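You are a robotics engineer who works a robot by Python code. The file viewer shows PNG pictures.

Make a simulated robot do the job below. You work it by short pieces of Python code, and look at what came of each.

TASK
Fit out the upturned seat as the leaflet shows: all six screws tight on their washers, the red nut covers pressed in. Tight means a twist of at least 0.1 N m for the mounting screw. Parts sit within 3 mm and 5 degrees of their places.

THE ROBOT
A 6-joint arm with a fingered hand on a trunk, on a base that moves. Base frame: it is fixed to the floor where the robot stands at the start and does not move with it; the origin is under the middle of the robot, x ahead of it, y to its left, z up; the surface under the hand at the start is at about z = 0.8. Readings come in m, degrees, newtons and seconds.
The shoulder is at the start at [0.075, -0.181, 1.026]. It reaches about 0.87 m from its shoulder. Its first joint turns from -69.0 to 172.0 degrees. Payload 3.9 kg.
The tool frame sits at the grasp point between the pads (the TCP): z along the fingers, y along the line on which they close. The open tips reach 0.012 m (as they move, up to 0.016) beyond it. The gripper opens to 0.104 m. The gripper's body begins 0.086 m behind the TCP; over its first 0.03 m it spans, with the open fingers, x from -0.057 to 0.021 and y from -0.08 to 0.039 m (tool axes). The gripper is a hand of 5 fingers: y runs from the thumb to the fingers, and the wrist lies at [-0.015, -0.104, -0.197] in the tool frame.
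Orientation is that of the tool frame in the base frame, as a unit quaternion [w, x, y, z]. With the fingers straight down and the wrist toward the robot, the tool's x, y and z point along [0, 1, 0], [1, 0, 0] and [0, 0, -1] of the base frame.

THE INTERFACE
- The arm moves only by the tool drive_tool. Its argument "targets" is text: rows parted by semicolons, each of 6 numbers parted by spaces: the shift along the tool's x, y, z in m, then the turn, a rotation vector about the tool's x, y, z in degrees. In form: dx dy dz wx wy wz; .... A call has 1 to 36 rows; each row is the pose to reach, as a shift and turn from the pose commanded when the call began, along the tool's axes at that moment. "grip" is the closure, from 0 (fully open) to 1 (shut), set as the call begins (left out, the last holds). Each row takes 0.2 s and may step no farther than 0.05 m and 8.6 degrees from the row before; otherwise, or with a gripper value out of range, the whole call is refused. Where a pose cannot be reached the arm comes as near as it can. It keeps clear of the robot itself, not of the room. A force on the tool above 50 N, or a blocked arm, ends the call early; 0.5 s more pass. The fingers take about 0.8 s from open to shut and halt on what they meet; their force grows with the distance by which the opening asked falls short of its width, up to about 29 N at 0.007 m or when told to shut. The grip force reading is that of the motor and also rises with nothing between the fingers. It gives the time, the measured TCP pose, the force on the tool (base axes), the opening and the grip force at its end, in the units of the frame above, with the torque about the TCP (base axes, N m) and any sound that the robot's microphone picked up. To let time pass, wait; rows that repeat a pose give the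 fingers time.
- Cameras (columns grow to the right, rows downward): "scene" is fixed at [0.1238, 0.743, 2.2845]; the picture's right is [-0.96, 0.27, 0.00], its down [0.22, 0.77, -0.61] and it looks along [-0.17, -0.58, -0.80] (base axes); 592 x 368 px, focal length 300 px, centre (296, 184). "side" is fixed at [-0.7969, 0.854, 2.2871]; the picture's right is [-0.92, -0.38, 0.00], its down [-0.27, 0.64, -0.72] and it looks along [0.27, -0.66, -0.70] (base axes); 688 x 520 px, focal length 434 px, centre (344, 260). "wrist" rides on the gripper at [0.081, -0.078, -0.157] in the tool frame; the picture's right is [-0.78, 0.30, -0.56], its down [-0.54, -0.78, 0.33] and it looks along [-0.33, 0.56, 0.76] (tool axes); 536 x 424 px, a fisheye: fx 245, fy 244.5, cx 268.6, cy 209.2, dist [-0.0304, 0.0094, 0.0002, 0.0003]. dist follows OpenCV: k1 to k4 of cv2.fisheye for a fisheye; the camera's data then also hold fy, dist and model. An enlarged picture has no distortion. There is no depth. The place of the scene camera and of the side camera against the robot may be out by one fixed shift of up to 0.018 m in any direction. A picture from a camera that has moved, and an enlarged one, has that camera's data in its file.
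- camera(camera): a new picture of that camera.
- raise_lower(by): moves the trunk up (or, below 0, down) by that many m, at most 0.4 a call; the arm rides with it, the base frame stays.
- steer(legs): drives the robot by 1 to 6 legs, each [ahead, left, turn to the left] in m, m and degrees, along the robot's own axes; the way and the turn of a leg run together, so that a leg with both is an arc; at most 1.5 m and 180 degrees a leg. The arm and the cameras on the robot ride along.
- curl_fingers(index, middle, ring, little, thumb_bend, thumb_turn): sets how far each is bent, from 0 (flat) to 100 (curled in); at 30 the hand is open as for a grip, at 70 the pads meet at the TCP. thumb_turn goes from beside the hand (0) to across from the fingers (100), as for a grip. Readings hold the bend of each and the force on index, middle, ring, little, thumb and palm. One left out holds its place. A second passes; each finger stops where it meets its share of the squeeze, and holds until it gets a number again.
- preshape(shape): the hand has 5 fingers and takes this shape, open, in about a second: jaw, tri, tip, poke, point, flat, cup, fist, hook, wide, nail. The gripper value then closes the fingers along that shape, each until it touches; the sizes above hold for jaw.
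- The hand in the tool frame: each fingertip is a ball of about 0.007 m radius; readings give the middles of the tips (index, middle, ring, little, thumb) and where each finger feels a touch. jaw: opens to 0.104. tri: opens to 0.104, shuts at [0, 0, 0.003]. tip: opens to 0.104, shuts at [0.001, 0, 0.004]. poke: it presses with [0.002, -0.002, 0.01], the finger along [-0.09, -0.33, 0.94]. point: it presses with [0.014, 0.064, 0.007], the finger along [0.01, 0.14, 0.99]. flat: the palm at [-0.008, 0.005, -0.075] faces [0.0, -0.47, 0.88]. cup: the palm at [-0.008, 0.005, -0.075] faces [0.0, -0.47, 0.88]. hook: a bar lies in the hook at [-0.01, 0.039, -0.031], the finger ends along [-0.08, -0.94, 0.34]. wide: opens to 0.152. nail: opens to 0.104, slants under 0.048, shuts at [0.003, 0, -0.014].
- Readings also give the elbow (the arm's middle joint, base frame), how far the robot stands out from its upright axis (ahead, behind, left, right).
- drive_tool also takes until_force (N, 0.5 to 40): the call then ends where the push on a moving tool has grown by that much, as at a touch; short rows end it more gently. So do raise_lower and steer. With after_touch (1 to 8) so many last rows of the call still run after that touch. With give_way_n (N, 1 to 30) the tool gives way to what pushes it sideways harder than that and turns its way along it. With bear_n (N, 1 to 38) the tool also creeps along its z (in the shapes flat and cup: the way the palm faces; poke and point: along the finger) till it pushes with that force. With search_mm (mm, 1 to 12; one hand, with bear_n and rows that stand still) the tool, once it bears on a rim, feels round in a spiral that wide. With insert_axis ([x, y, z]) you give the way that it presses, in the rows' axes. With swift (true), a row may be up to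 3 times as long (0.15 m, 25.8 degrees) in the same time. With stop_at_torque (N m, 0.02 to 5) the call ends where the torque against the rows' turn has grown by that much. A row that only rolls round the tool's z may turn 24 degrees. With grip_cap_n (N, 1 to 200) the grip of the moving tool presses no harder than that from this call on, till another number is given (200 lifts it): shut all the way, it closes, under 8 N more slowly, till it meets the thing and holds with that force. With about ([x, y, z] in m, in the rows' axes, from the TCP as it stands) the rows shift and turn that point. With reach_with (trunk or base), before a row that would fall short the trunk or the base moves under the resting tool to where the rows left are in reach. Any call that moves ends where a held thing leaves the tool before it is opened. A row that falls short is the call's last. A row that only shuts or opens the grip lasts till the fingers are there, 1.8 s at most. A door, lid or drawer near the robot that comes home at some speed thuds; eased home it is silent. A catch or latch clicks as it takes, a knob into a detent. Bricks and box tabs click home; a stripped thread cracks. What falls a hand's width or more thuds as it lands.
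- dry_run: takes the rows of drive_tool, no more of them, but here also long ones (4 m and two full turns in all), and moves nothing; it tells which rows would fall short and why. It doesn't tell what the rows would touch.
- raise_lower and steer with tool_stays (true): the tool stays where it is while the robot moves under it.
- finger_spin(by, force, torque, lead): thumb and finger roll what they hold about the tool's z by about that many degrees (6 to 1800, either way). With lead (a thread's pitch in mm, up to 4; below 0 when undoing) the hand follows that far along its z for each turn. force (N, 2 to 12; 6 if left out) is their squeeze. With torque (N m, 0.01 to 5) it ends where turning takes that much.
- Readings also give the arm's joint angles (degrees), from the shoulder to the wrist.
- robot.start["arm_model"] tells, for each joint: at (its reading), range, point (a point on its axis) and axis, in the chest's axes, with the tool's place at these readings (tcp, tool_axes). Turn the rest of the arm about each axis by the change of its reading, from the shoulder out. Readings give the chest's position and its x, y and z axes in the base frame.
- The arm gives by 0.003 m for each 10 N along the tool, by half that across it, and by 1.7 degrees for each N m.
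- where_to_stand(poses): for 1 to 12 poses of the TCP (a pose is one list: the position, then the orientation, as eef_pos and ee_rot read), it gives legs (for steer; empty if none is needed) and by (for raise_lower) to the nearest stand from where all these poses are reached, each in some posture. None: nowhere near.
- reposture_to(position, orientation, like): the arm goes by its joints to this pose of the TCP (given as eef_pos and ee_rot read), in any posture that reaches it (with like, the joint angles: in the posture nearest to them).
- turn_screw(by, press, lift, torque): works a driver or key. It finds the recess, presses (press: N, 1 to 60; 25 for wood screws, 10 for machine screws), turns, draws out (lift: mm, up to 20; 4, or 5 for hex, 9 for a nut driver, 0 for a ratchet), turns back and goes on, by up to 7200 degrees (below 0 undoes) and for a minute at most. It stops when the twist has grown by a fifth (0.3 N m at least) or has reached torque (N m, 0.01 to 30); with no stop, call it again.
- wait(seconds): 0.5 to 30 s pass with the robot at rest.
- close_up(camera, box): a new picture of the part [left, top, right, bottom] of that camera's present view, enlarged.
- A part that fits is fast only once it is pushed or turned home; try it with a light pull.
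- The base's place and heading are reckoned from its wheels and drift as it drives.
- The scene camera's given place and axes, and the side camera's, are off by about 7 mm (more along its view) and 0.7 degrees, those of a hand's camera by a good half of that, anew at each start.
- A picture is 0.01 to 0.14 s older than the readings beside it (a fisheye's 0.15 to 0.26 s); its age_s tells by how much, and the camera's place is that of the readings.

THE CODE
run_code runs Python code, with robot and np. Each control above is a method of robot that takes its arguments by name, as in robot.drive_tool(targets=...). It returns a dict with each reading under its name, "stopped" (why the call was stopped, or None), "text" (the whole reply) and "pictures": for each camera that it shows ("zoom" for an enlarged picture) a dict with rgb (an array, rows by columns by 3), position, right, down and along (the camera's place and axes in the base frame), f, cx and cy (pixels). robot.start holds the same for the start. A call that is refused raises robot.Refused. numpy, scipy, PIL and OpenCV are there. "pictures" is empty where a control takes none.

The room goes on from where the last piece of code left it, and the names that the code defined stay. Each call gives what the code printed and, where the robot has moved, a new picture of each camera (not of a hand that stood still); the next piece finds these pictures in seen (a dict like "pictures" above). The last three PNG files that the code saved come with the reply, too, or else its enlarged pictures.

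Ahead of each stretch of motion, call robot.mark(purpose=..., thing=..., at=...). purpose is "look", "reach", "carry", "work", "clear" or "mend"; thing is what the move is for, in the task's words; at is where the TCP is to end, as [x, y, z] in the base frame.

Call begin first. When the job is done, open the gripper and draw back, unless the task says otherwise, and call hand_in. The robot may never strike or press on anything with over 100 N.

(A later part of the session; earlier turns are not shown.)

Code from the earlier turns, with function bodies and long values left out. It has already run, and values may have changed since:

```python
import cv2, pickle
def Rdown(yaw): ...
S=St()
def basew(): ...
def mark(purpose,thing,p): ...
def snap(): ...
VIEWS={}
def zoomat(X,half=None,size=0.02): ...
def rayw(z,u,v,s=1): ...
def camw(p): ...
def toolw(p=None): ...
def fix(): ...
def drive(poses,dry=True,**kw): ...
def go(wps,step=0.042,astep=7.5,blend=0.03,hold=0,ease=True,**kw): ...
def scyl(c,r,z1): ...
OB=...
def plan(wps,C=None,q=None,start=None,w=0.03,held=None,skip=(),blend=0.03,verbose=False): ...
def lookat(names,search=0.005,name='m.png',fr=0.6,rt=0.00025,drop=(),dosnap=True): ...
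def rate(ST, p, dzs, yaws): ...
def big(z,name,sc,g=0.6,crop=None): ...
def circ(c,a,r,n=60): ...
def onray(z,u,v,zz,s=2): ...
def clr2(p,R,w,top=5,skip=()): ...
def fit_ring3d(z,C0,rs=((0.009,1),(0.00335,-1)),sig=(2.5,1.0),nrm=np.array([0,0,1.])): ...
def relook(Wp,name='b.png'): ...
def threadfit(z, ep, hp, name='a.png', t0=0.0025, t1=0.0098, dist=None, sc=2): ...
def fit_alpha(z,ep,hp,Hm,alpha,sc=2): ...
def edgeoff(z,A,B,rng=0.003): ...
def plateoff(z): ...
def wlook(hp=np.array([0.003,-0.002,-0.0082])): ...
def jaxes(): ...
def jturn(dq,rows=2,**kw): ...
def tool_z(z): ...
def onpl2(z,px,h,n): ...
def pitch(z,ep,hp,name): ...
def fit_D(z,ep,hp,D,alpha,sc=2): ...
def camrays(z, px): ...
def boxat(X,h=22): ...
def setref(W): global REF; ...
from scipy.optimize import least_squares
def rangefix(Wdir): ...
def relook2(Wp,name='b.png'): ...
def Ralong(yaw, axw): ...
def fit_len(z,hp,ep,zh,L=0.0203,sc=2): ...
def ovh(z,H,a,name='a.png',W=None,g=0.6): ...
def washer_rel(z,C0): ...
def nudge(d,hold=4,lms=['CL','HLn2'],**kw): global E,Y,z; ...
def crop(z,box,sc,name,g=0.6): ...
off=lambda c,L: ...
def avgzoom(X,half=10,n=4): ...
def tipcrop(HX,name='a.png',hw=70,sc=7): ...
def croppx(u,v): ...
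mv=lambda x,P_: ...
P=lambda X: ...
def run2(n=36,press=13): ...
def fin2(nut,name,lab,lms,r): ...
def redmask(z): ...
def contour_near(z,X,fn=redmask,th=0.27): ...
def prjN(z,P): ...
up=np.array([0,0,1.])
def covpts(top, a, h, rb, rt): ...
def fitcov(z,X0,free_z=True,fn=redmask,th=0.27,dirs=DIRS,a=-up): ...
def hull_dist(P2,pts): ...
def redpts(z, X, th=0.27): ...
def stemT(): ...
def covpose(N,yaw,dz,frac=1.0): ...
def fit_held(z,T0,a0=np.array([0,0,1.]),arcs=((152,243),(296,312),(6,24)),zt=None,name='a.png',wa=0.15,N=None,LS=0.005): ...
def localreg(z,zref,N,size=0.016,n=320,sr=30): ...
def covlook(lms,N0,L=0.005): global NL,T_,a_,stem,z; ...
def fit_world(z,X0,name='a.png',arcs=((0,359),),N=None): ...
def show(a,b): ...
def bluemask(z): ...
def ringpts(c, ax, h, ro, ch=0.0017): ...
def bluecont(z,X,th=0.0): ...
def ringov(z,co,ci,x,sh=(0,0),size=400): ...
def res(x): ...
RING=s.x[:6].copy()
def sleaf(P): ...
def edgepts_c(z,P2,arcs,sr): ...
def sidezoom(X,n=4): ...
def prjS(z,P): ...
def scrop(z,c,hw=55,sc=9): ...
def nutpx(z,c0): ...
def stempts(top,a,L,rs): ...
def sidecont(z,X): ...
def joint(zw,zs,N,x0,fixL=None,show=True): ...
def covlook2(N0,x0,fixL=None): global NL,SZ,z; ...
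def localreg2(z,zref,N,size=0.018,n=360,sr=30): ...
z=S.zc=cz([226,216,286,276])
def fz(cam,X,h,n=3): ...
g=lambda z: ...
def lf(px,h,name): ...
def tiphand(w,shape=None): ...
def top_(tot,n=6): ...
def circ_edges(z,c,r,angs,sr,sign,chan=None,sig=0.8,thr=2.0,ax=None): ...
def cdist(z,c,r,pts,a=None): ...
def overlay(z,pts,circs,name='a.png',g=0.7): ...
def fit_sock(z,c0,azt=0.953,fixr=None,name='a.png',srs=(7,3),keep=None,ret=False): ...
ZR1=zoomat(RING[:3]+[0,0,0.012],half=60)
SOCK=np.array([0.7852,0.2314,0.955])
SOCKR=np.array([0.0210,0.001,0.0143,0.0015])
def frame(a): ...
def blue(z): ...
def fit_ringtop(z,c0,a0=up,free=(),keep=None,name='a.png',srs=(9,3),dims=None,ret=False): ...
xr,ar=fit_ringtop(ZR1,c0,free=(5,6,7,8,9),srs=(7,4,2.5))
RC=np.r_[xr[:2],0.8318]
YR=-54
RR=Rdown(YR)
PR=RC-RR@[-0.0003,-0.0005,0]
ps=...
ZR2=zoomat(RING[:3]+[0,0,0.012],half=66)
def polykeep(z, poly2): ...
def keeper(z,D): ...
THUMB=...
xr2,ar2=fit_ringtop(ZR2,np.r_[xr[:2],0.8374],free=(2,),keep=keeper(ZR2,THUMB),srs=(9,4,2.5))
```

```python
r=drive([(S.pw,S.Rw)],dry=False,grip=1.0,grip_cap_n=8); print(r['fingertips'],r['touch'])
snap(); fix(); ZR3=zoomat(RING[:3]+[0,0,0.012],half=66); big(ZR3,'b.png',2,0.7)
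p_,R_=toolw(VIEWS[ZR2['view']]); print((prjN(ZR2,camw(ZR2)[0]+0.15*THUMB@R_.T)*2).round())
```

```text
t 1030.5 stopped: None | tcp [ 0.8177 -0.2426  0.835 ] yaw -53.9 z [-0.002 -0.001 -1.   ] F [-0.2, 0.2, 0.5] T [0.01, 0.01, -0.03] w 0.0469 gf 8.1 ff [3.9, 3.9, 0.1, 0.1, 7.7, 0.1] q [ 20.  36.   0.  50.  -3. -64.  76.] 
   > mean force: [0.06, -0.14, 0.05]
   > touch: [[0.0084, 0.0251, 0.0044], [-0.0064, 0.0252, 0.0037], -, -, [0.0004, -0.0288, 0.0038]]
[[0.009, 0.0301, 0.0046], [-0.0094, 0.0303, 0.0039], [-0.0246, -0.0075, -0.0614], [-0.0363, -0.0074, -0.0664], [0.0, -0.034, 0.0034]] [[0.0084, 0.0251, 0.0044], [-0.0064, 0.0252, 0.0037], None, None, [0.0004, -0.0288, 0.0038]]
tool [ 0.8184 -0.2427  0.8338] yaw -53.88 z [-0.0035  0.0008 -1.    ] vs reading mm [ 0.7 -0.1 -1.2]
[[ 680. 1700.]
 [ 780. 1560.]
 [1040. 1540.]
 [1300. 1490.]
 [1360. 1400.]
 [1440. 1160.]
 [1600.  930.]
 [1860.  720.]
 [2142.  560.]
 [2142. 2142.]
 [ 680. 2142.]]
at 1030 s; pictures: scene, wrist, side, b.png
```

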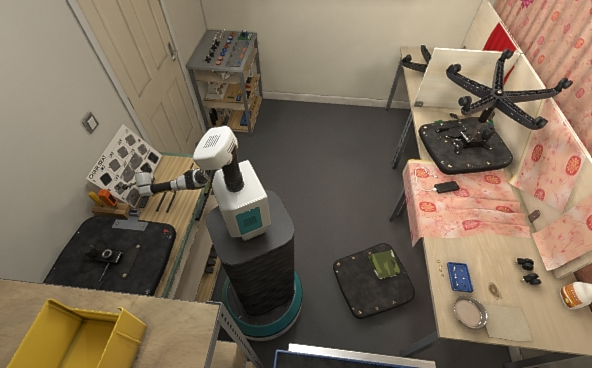

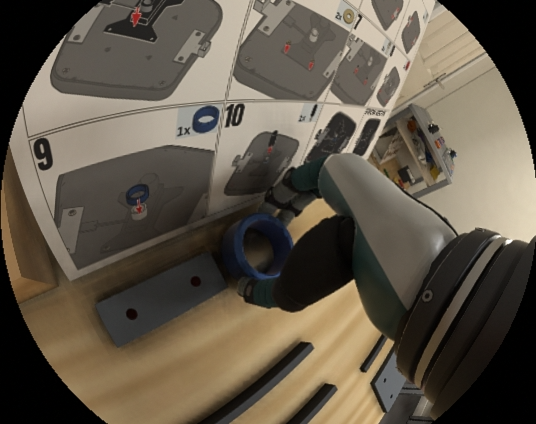

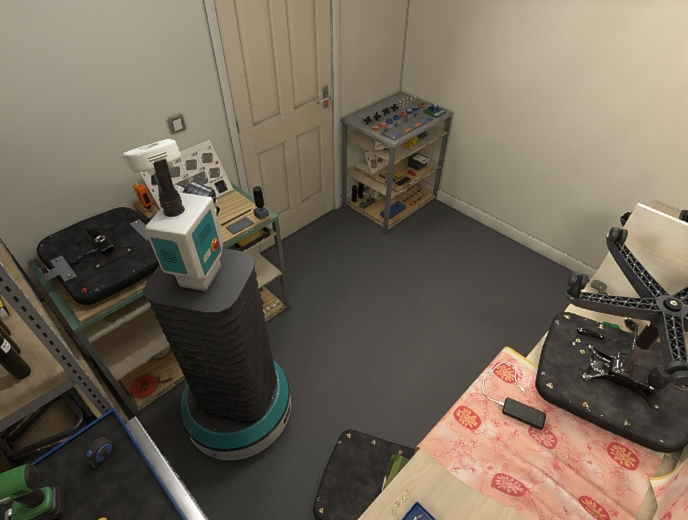

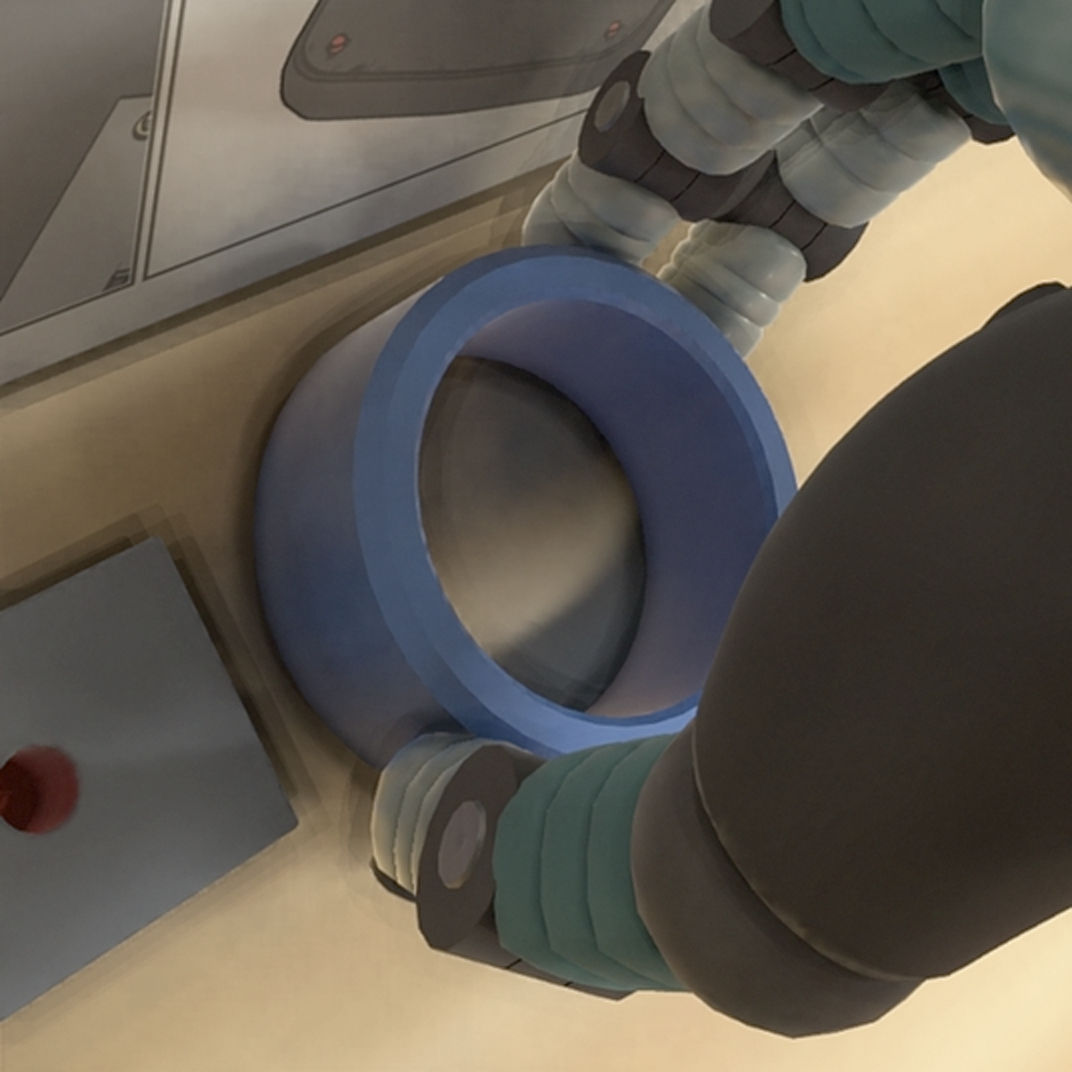

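```python
def polykeep(z,poly2): return np.array([toolw(VIEWS[z['view']])[1].T@rayw(z,u,v,2)[1] for u,v in poly2])
THUMB=polykeep(ZR3,[(365,850),(375,770),(420,725),(550,745),(660,725),(690,700),(720,590),(800,475),(930,360),(1071,280),(1071,1071),(365,1071)])
xr3,ar3=fit_ringtop(ZR3,np.r_[xr2[:2]+[0,0.001],0.838],free=(2,3,4),keep=keeper(ZR3,THUMB),srs=(7,4,2.5),name=None)
TR=S.Rw.T@(xr3[:3]-S.pw); AR_=S.Rw.T@ar3; print('in tool',(TR*1000).round(2),AR_.round(3))
OB['sock']=scyl(SOCK[:2],0.021,0.955)
for yw in(35,45,50,55,60,70):
    R=Rdown(yw); p=np.r_[SOCK[:2],0.923+0.0229]-R@TR; print(yw,clr2(p,R,0.031,skip=('sock',)),rate(np.array([basew()]),p,(0.05,0),[R])[0].round())
HR=[((x,y,0.012),0.008) for x,y in((0.021,0),(-0.021,0),(0,0.021),(0,-0.021),(0.015,0.015),(-0.015,0.015),(0.015,-0.015),(-0.015,-0.015))]
YS=52; RS=Rdown(YS); PS=np.r_[SOCK[:2],0.955+0.0229]-RS@TR
p0,R0=S.pw.copy(),S.Rw.copy()
wps=[(p0+[-0.002,0,0.03],R0),(np.array([0.78,-0.20,0.94]),Rdown(-45)),(np.array([0.735,-0.07,0.995]),Rdown(-20)),(np.array([0.735,0.12,1.005]),Rdown(28)),(PS+[-0.004,-0.008,0.026],RS),(PS+[0,0,0.014],RS)]
print(plan(wps,w=0.027,held=HR,skip=('ring','table','covh'),blend=0.03))
```

```text
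ring top [ 817.38 -241.22  839.26] axis [-0.007 -0.027  1.   ] dims [21.33 25.8  27.7   1.7  22.9 ] med 0.31 [49, 36, 28, 34, 20, 37]
in tool [ 0.01 -1.85 -5.48] [-0.024  0.015 -1.   ]
35 knob 3.0(mPIP2), mbox 7.4(itip), lever 17.7(itip), seat 35.4(mtip), table 114.9(mtip) [24.]
45 mbox 7.4(mtip), knob 10.6(rPIP), lever 14.0(itip), seat 35.4(mtip), table 114.9(mtip) [26.]
50 mbox 7.4(mtip), knob 10.5(rPIP), lever 12.3(itip), seat 35.4(mtip), table 114.9(mtip) [27.]
55 mbox 7.4(mtip), knob 9.7(lPIP), lever 10.9(itip), seat 35.4(mtip), table 114.9(mtip) [28.]
60 mbox 7.4(mtip), knob 8.1(lPIP), lever 9.9(itip), seat 35.4(mtip), table 114.9(mtip) [29.]
70 knob 6.6(lPIP), mbox 7.7(mtip), lever 9.4(itip), seat 35.4(mtip), table 114.9(mtip) [31.]
n 18 margin 24 err 0.0001 elbow_z 1.04 maxdq 16 det -38..-16 q [ 40.   6.   0.  74.  18. -79. -20.]
    sock 0.011(held@17), leaf 0.017(tip@0), knob 0.023(tip@17), driver 0.035(hand12@0)
at 1030 s; pictures: none, as the robot has not moved
```

```python
YS=48; RS=Rdown(YS); PS=np.r_[SOCK[:2],0.955+0.0229]-RS@TR
wps=wps[:4]+[(PS+[-0.004,-0.008,0.026],RS),(PS+[0,0,0.014],RS)]
mark('carry','blue ring',PS-[0,0,0.032])
go(wps,step=0.04,astep=7.5,blend=0.03,hold=4)
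LMS=['HML2','HMR2','HLn2','HLf2']
lookat(LMS); ZR4=zoomat(SOCK+[0,0,0.018],half=70); big(ZR4,'b.png',2,0.7); print(S.r['fingertips'],S.r['touch'])
xr4,ar4=fit_ringtop(ZR4,S.pw+S.Rw@TR,free=(2,3,4),keep=keeper(ZR4,THUMB),srs=(7,4,2.5))
print('in tool',(S.Rw.T@(xr4[:3]-S.pw)*1000).round(2),(S.Rw.T@ar4).round(3))
```

```text
t 1035.1 stopped: None | tcp [0.787  0.2345 0.9866] yaw 47.8 z [-0. -0. -1.] F [0.1, 0.2, -0.6] T [0.02, 0.0, -0.02] w 0.0469 gf 7.9 ff [4.1, 3.7, 0.0, 0.0, 7.7, 0.0] q [ 40.   5.   0.  75.  14. -79. -16.] 
   > mean force: [0.12, -0.14, -0.04]
   > touch: [[0.0079, 0.0252, 0.004], [-0.0066, 0.0255, 0.0037], -, -, [0.002, -0.0288, 0.0029]]
HML2 [-0.3 -0.2] r4.33 f0.90 | HMR2 [-0.6  0.1] r4.33 f1.00 | HLn2 [-0.2 -0.2] r4.39 f0.64 | HLf2 [-0.6 -0.7] r4.32 f0.85 | 
used ['HML2', 'HMR2', 'HLn2', 'HLf2'] | cmd [0.7864 0.2328 0.9864]
dc [0.24 6.8  2.7  3.99 7.12 2.93] sd [0.36 0.31 0.6  0.73 0.65 0.86] rms mm 0.05 tips [2.  0.8 1. ] T [ 1.7 -4.2 -0.  -0.  -0.  16.9]
 view 355 dv [ 0.03 -0.01  0.23 -0.14 -1.09  0.78] rms 0.01 4
tool [0.7871 0.2344 0.9845] yaw 47.87 z [ 0.0003  0.0021 -1.    ] vs reading mm [-0.  -0.2 -2.1]
[[0.009, 0.0301, 0.0046], [-0.0094, 0.0303, 0.0039], [-0.0249, -0.0045, -0.0656], [-0.0373, -0.0063, -0.0694], [0.0019, -0.0338, 0.0029]] [[0.0079, 0.0252, 0.004], [-0.0066, 0.0255, 0.0037], None, None, [0.002, -0.0288, 0.0029]]
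ring top [785.17 232.8  989.96] axis [ 0.021 -0.003  1.   ] dims [21.33 25.8  27.7   1.7  22.9 ] med 0.34 [56, 37, 39, 16, 22, 37]
in tool [ 0.36 -2.5  -5.5 ] [-0.016  0.013 -1.   ]
at 1035 s; pictures: scene, wrist, side, m.png, b.png, a.png
```

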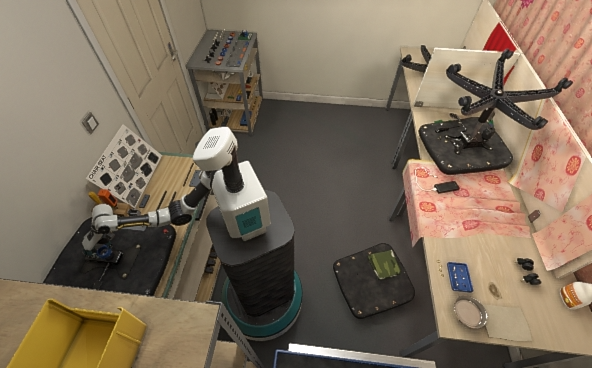

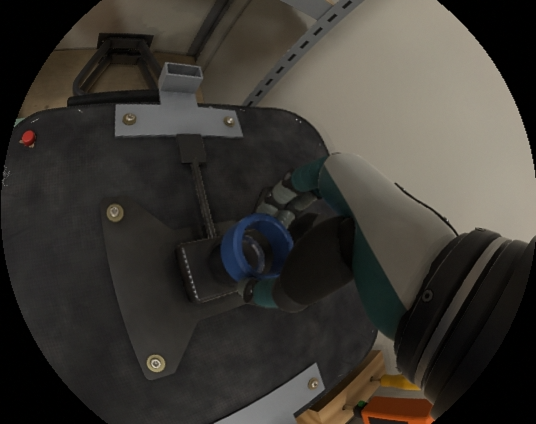

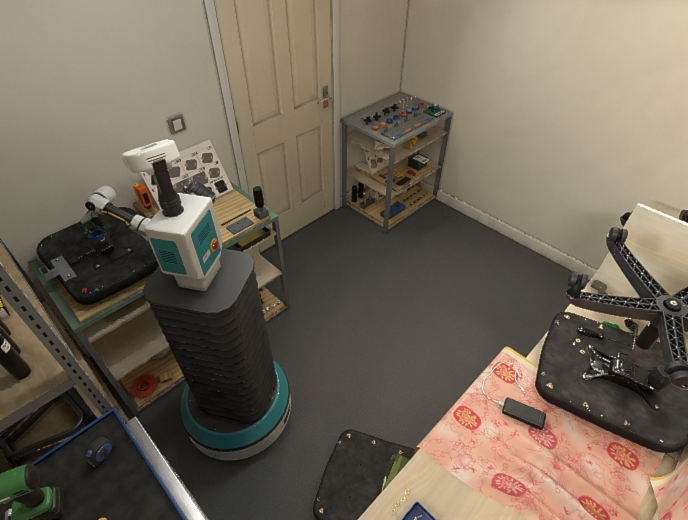

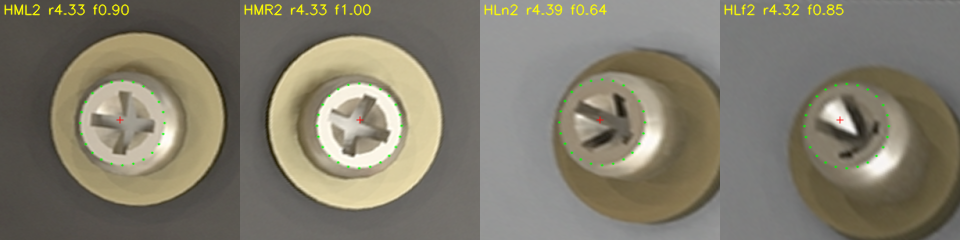

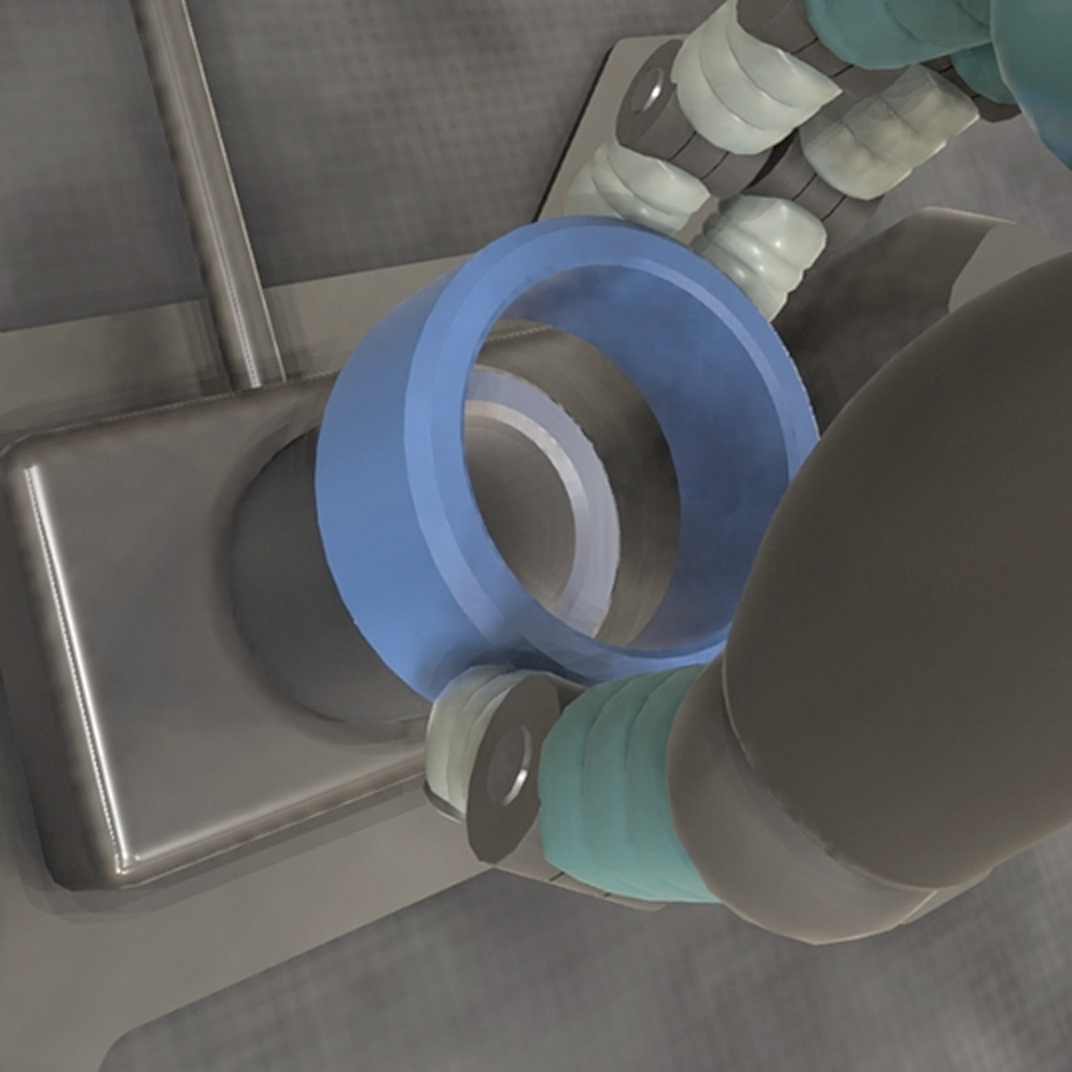

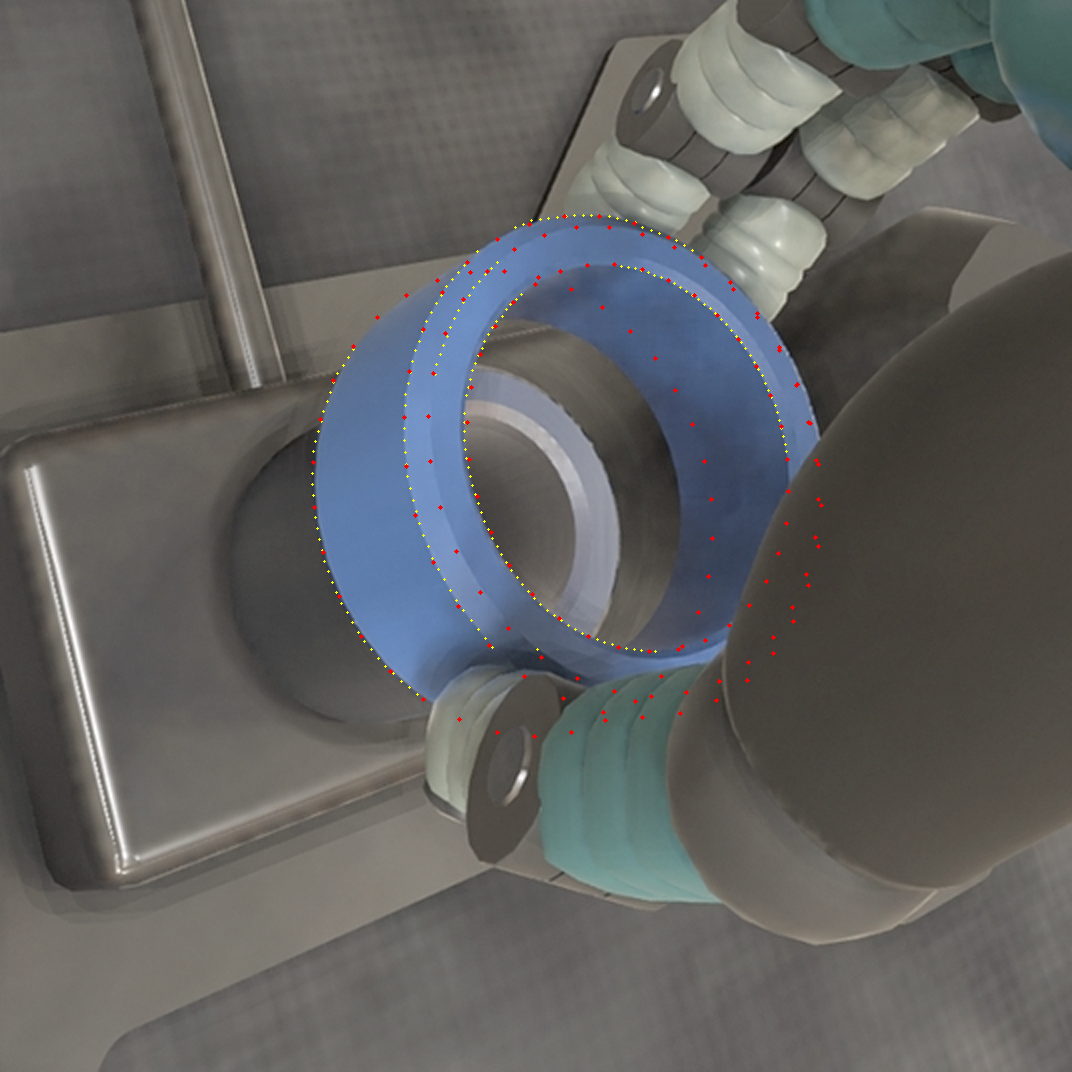

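```python
def fit_ring2(z,c0,a0=up,free=(),keep=None,name='a.png',srs=(6,3,2),dims=None,use=(0,1,2,3,4,5),prior=None):
    """x: top centre(3), tilt(2), r_in, ci, r_out, ch, h_out, h_in"""
    x=np.r_[c0,a0[:2]/a0[2],RD2 if dims is None else dims]; idx=[0,1]+list(free); o,_=camw(z); B=cv2.GaussianBlur(z['rgb'][...,2].astype('f4')-z['rgb'][...,0],(0,0),0.3)
    az=np.degrees(np.arctan2(c0[1]-o[1],c0[0]-o[0])); rg=lambda a,b:az+np.arange(a,b+.1,2.5)
    def cs(x):
        a=np.r_[x[3:5],1.]; a/=np.linalg.norm(a); c=x[:3]
        L=[(c-a*x[6],x[5],rg(112,248),1,'b'),(c-a*x[6],x[5],rg(-70,70),1,'g'),(c-a*x[8],x[7],rg(110,250),-1,'g'),(c-a*x[10],x[5],rg(-55,55),1,'b'),(c-a*x[8],x[7],np.r_[rg(-100,-40),rg(40,100)],-1,'b'),(c-a*x[9],x[7],rg(120,240),-1,'b')]
        return a,[L[k] for k in use]
    for sr in srs:
        a,C_=cs(x); E=[circ_edges(z,c,r,an,sr,sg,chan=B if ch=='b' else None,ax=frame(a),thr=1.2) for k,(c,r,an,sg,ch) in enumerate(C_)]
        if keep is not None: E=[e[keep(e)] if len(e) else e for e in E]
        def f(y):
            xx=x.copy(); xx[idx]=y; a,C_=cs(xx); return np.concatenate([cdist(z,c[0],c[1],e,a) for c,e in zip(C_,E) if len(e)]+([prior(xx)] if prior else []))
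        s=least_squares(f,x[idx],x_scale=np.array([1e-3]*3+[0.03]*2+[1e-3]*6)[idx],loss='cauchy',f_scale=0.5); x[idx]=s.x
    a,C_=cs(x); p_,R_=toolw(VIEWS[z['view']])
    print('ring top',(x[:3]*1000).round(2),'axis',a.round(3),'dims',(x[5:]*1000).round(2),'med',np.median(np.abs(s.fun)).round(2),[len(e) for e in E],'tool',(R_.T@(x[:3]-p_)*1000).round(2),(R_.T@a).round(3))
    if name: overlay(z,E,[(circ(c[0],a,c[1],36),(255,0,0)) for c in C_[1:4]+C_[5:]],name)
    return x,a
RD2=np.array([0.0214,0.0008,0.028,0.002,0.0225,0.022])
THUMB0=polykeep(ZR2,[(340,850),(390,780),(520,770),(650,745),(680,700),(720,580),(800,465),(930,360),(1071,280),(1071,1071),(340,1071)])
for z_,c_ in((ZR1,xr[:3]),(ZR2,xr2[:3]),(ZR3,xr3[:3])):
    for zt in(0.8375,0.839): fit_ring2(z_,np.r_[c_[:2],zt] if 0 else c_+(c_-camw(z_)[0])*(zt-c_[2])/(c_[2]-camw(z_)[0][2]),free=(5,7,8,9,10),keep=keeper(z_,THUMB0 if z_ is not ZR3 else THUMB),name=None)
x_,a_=fit_ring2(ZR4,xr4[:3],ar4,free=(3,4,5,7,8,9,10),keep=keeper(ZR4,THUMB))
```

```text
ring top [ 819.02 -243.78  837.5 ] axis [0. 0. 1.] dims [21.43  0.8  27.8   1.82 23.73 22.63] med 0.1 [55, 57, 35, 37, 40, 49] tool [ 0.37 -0.73 30.23] [-0.     0.004 -1.   ]
ring top [ 819.06 -242.87  839.  ] axis [0. 0. 1.] dims [21.26  0.8  27.57  1.81 23.55 22.45] med 0.1 [55, 57, 35, 37, 40, 49] tool [ 0.99 -1.39 28.72] [-0.     0.004 -1.   ]
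ring top [ 818.32 -244.2   837.5 ] axis [0. 0. 1.] dims [21.6   0.8  27.99  1.87 23.96 22.84] med 0.16 [55, 36, 36, 38, 25, 43] tool [-1.51  1.02 -3.64] [-0.002 -0.003 -1.   ]
ring top [ 818.46 -243.07  839.  ] axis [0. 0. 1.] dims [21.39  0.8  27.71  1.86 23.72 22.62] med 0.15 [55, 36, 36, 38, 25, 43] tool [-0.73  0.19 -5.14] [-0.002 -0.003 -1.   ]
ring top [ 817.72 -242.71  837.5 ] axis [0. 0. 1.] dims [21.55  0.8  28.01  1.64 24.43 23.25] med 0.19 [55, 36, 28, 36, 20, 40] tool [-1.05 -0.63 -3.72] [-0.002 -0.003 -1.   ]
ring top [ 817.87 -241.6   839.  ] axis [0. 0. 1.] dims [21.33  0.8  27.73  1.63 24.19 23.03] med 0.2 [55, 36, 28, 36, 20, 40] tool [-0.27 -1.45 -5.22] [-0.002 -0.003 -1.   ]
ring top [785.54 232.98 989.96] axis [0.002 0.007 1.   ] dims [21.37  0.8  27.66  1.8  23.69 22.62] med 0.12 [55, 37, 39, 45, 19, 39] tool [ 0.21 -2.12 -5.49] [ 0.004  0.008 -1.   ]
at 1035 s; pictures: a.png
```

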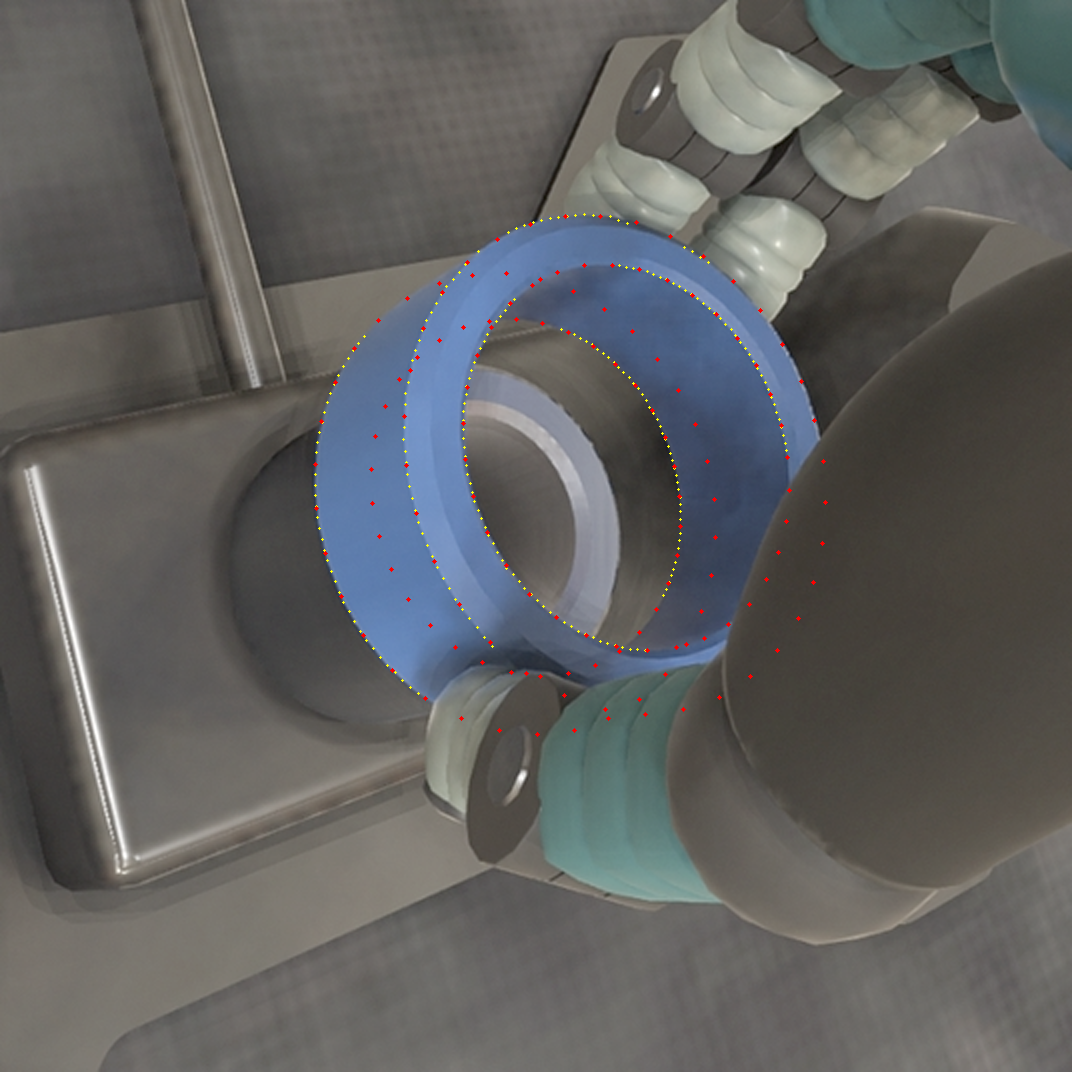

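```python
RD2=np.array([0.02137,0.0008,0.02766,0.0018,0.02369,0.02262])*27.9/27.66
x4,a4=fit_ring2(ZR4,x_[:3],a_,free=(2,3,4),keep=keeper(ZR4,THUMB),name=None)
def holekeep(z,x,a):
    A=prjN(z,circ(x[:3]-a*x[6],a,x[5],96)); B=prjN(z,circ(x[:3]-a*x[10],a,x[5],96))
    return lambda E:(hull_dist(A,E)<-4)&(hull_dist(B,E)<-4)
xs=fit_sock(ZR4,SOCK,0.955,fixr=SOCKR,keep=holekeep(ZR4,x4,a4),srs=(4,2))
print('ring bottom - socket',((x4[:3]-a4*0.024-np.r_[xs[:2],0.955])*1000).round(2))
```

```text
ring top [786.49 233.05 988.67] axis [0.002 0.007 1.   ] dims [21.56  0.81 27.9   1.82 23.9  22.82] med 0.12 [55, 37, 39, 45, 18, 39] tool [-0.45 -1.43 -4.21] [ 0.004  0.008 -1.   ]
sock [785.01 231.24  21.     1.    14.3    1.5 ] med 0.11 [38, 0, 0, 44]
ring bottom - socket [1.43 1.65 9.68]
at 1035 s; pictures: a.png
```

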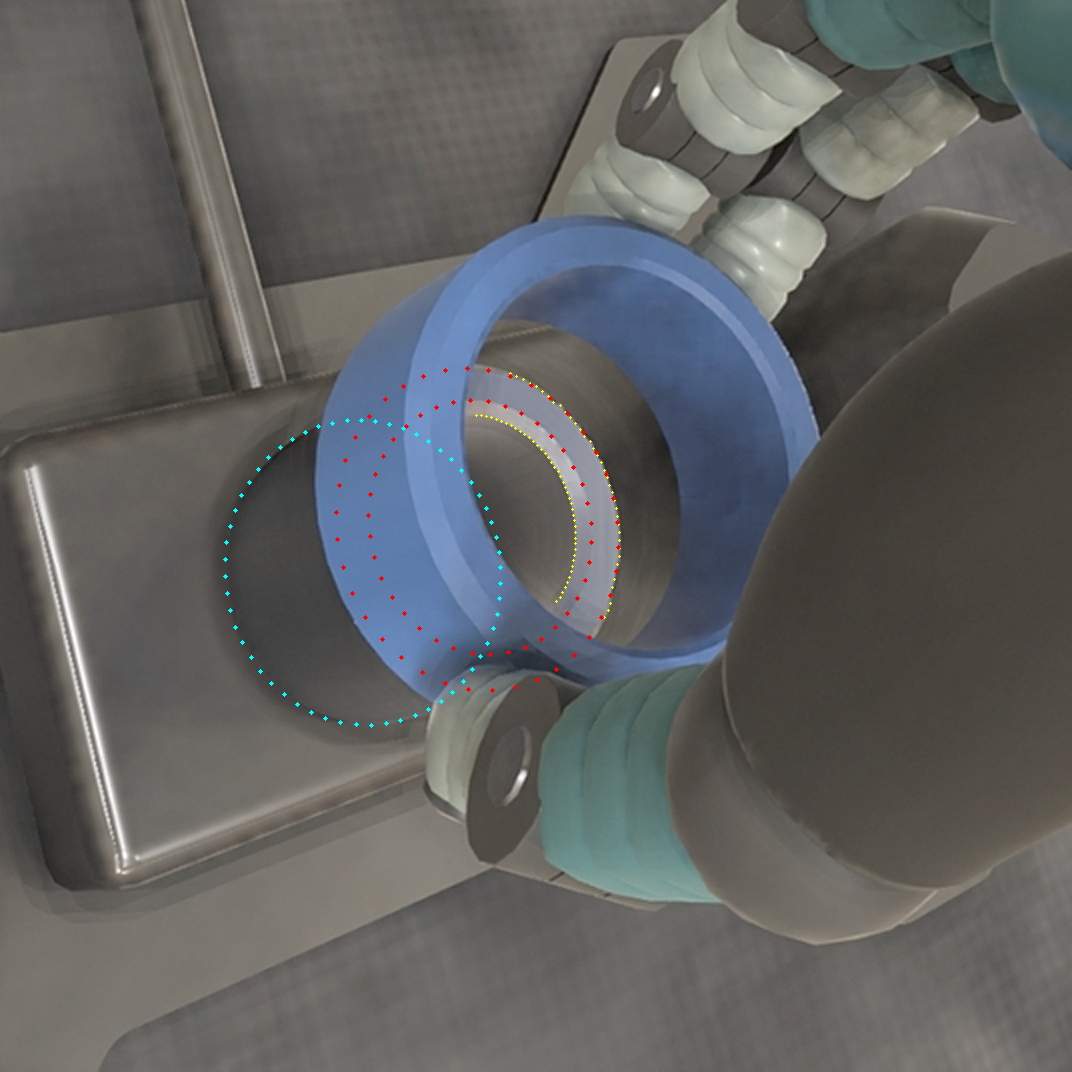

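```python
SOCK=np.array([0.7851,0.2313,0.955])
p=S.pw+[-0.0013,-0.00165,0]; R0=S.Rw.copy()
ps=[(p-[0,0,dz],R0) for dz in(0.002,0.0045,0.0065,0.008,0.0095,0.011,0.0125,0.014,0.016,0.016,0.016,0.016)]
r=drive(ps,until_force=2.5)
def ringlook(name='a.png'):
    global z,x4,a4,xs
    lookat(LMS); z=S.zc=zoomat(SOCK+[0,0,0.008],half=70)
    x4,a4=fit_ring2(z,S.pw+S.Rw@TR,up,free=(2,3,4),keep=keeper(z,THUMB),name=name)
    print('ring bottom - socket top',((x4[:3]-a4*0.024-SOCK)*1000).round(2))
TR=np.array([-0.00045,-0.00143,-0.0042]); ringlook()
```

```text
t 1037.7 stopped: None | tcp [0.7856 0.2338 0.9713] yaw 47.8 z [ 0. -0. -1.] F [0.0, 0.4, -0.6] T [0.04, 0.01, -0.03] w 0.047 gf 7.7 ff [3.7, 4.5, 0.0, 0.0, 7.8, 0.1] q [ 38.   5.   0.  75.  14. -77. -16.] 
   > mean force: [0.16, -0.42, -0.06]
   > touch: [[0.0078, 0.0243, 0.0047], [-0.0069, 0.025, 0.0046], -, -, [0.0007, -0.0289, 0.0032]]
HML2 [ 0.9 -0.3] r4.31 f0.82 | HMR2 [1.  0.3] r4.33 f1.00 | HLn2 [ 0.7 -0.7] r4.49 f0.57 | HLf2 [-0.2 -0.7] r4.29 f0.78 | 
used ['HML2', 'HMR2', 'HLf2'] | cmd [0.7858 0.2328 0.9685]
dc [0.24 6.79 2.69 3.99 7.12 2.93] sd [0.36 0.31 0.6  0.73 0.65 0.86] rms mm 0.05 tips [2.  0.8 1. ] T [ 1.3 -4.   0.   0.  -0.  16.6]
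 view 356 dv [-0.64 -0.19  0.8   0.95 -0.14 -0.57] rms 0.02 3
tool [0.7857 0.233  0.9698] yaw 47.82 z [ 0.0007  0.0018 -1.    ] vs reading mm [ 0.4 -0.8 -1.5]
ring top [785.15 231.31 973.94] axis [ 0.001 -0.005  1.   ] dims [21.56  0.81 27.9   1.82 23.9  22.82] med 0.12 [51, 37, 40, 0, 18, 39] tool [-0.71 -1.57 -4.12] [-0.004 -0.001 -1.   ]
ring bottom - socket top [ 0.01  0.13 -5.06]
at 1038 s; pictures: scene, wrist, side, m.png, a.png
```

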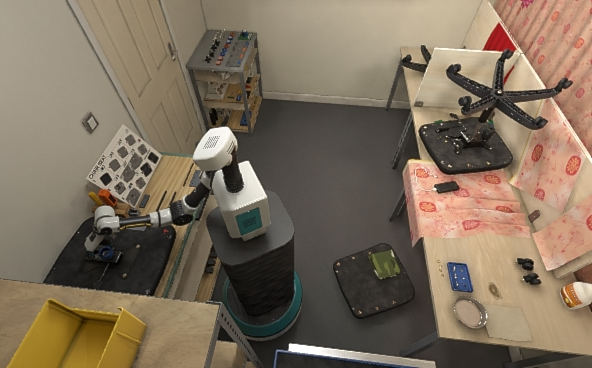

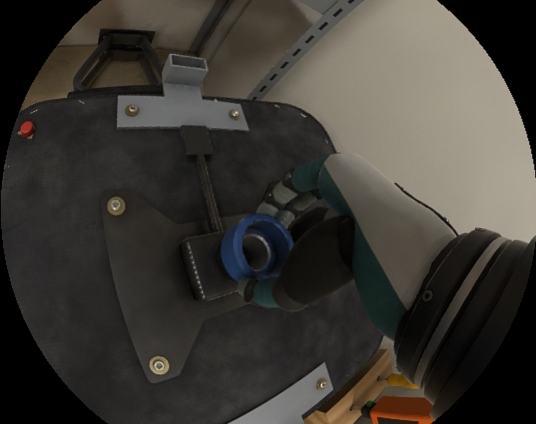

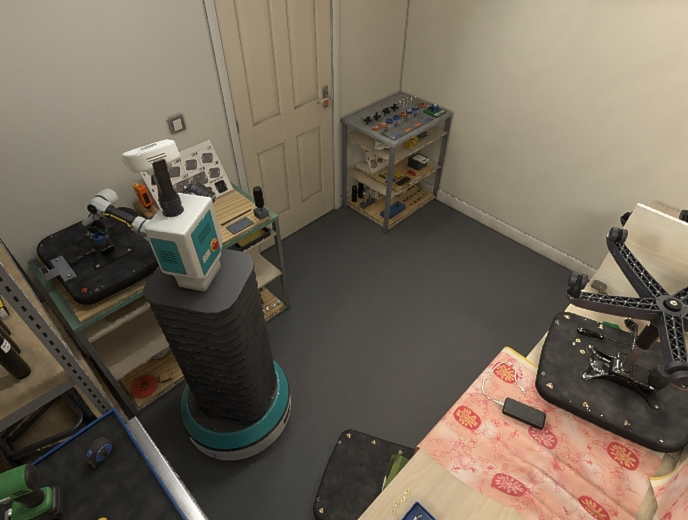

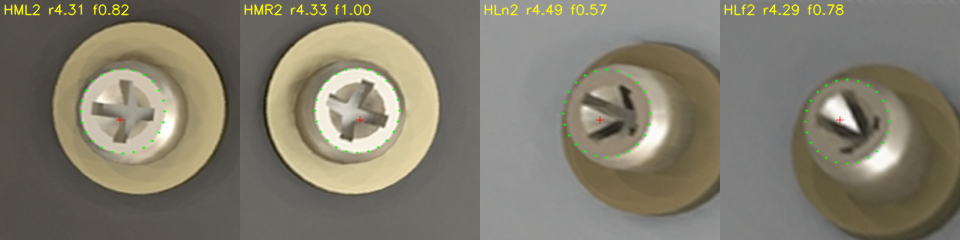

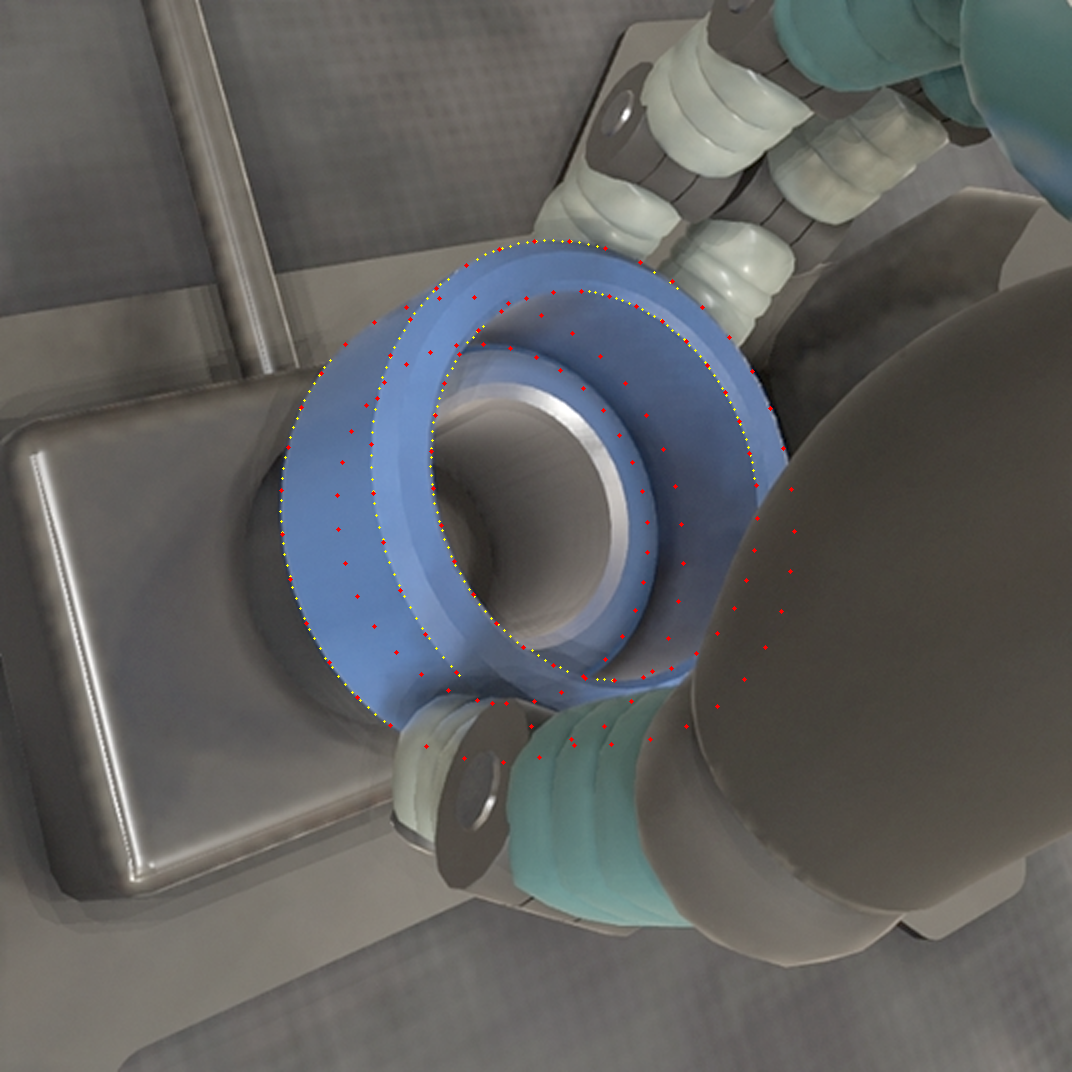

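```python
p=S.pw.copy(); R0=S.Rw.copy()
ps=[(p-[0,0,dz],R0) for dz in(0.004,0.008,0.012,0.016,0.0195,0.022,0.0235,0.025,0.026,0.027,0.028,0.029)]
r=drive(ps,until_force=4)
ringlook()
```

```text
t 1040.6 stopped: None | tcp [0.7873 0.2331 0.943 ] yaw 47.8 z [ 0.002 -0.    -1.   ] F [1.3, -1.5, 2.3] T [0.01, -0.08, 0.0] w 0.0411 gf 7.7 ff [3.8, 4.7, 0.1, 0.0, 7.7, 0.0] q [ 37.   5.   0.  71.  14. -73. -17.] 
   > touch: [[0.0077, 0.0246, 0.0038], [-0.0048, 0.0252, 0.0105], -, -, [0.0012, -0.0289, 0.0028]]
HML2 [ 0.9 -1. ] r4.31 f0.83 | HMR2 [ 0.7 -0.4] r4.33 f1.00 | HLn2 [ 0.8 -1.5] r4.33 f0.67 | HLf2 [ 0.1 -1.9] r4.32 f0.71 | 
used ['HML2', 'HMR2', 'HLn2', 'HLf2'] | cmd [0.7857 0.233  0.9408]
dc [0.24 6.79 2.69 3.99 7.12 2.94] sd [0.36 0.31 0.6  0.73 0.65 0.86] rms mm 0.05 tips [2.  0.8 1. ] T [ 1.1 -4.   0.   0.  -0.  16.8]
 view 357 dv [-0.69  0.3   0.6   0.92 -0.55  0.73] rms 0.01 4
tool [0.7866 0.2319 0.9422] yaw 47.82 z [ 0.0021  0.0023 -1.    ] vs reading mm [-0.5 -1.3 -0.9]
ring top [784.74 230.82 946.3 ] axis [ 0.    -0.045  0.999] dims [21.56  0.81 27.9   1.82 23.9  22.82] med 0.27 [32, 20, 12, 0, 10, 41] tool [ 0.62 -2.02 -4.11] [-0.031 -0.03  -0.999]
ring bottom - socket top [ -0.36   0.61 -32.68]
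at 1041 s; pictures: scene, wrist, side, m.png, a.png
```

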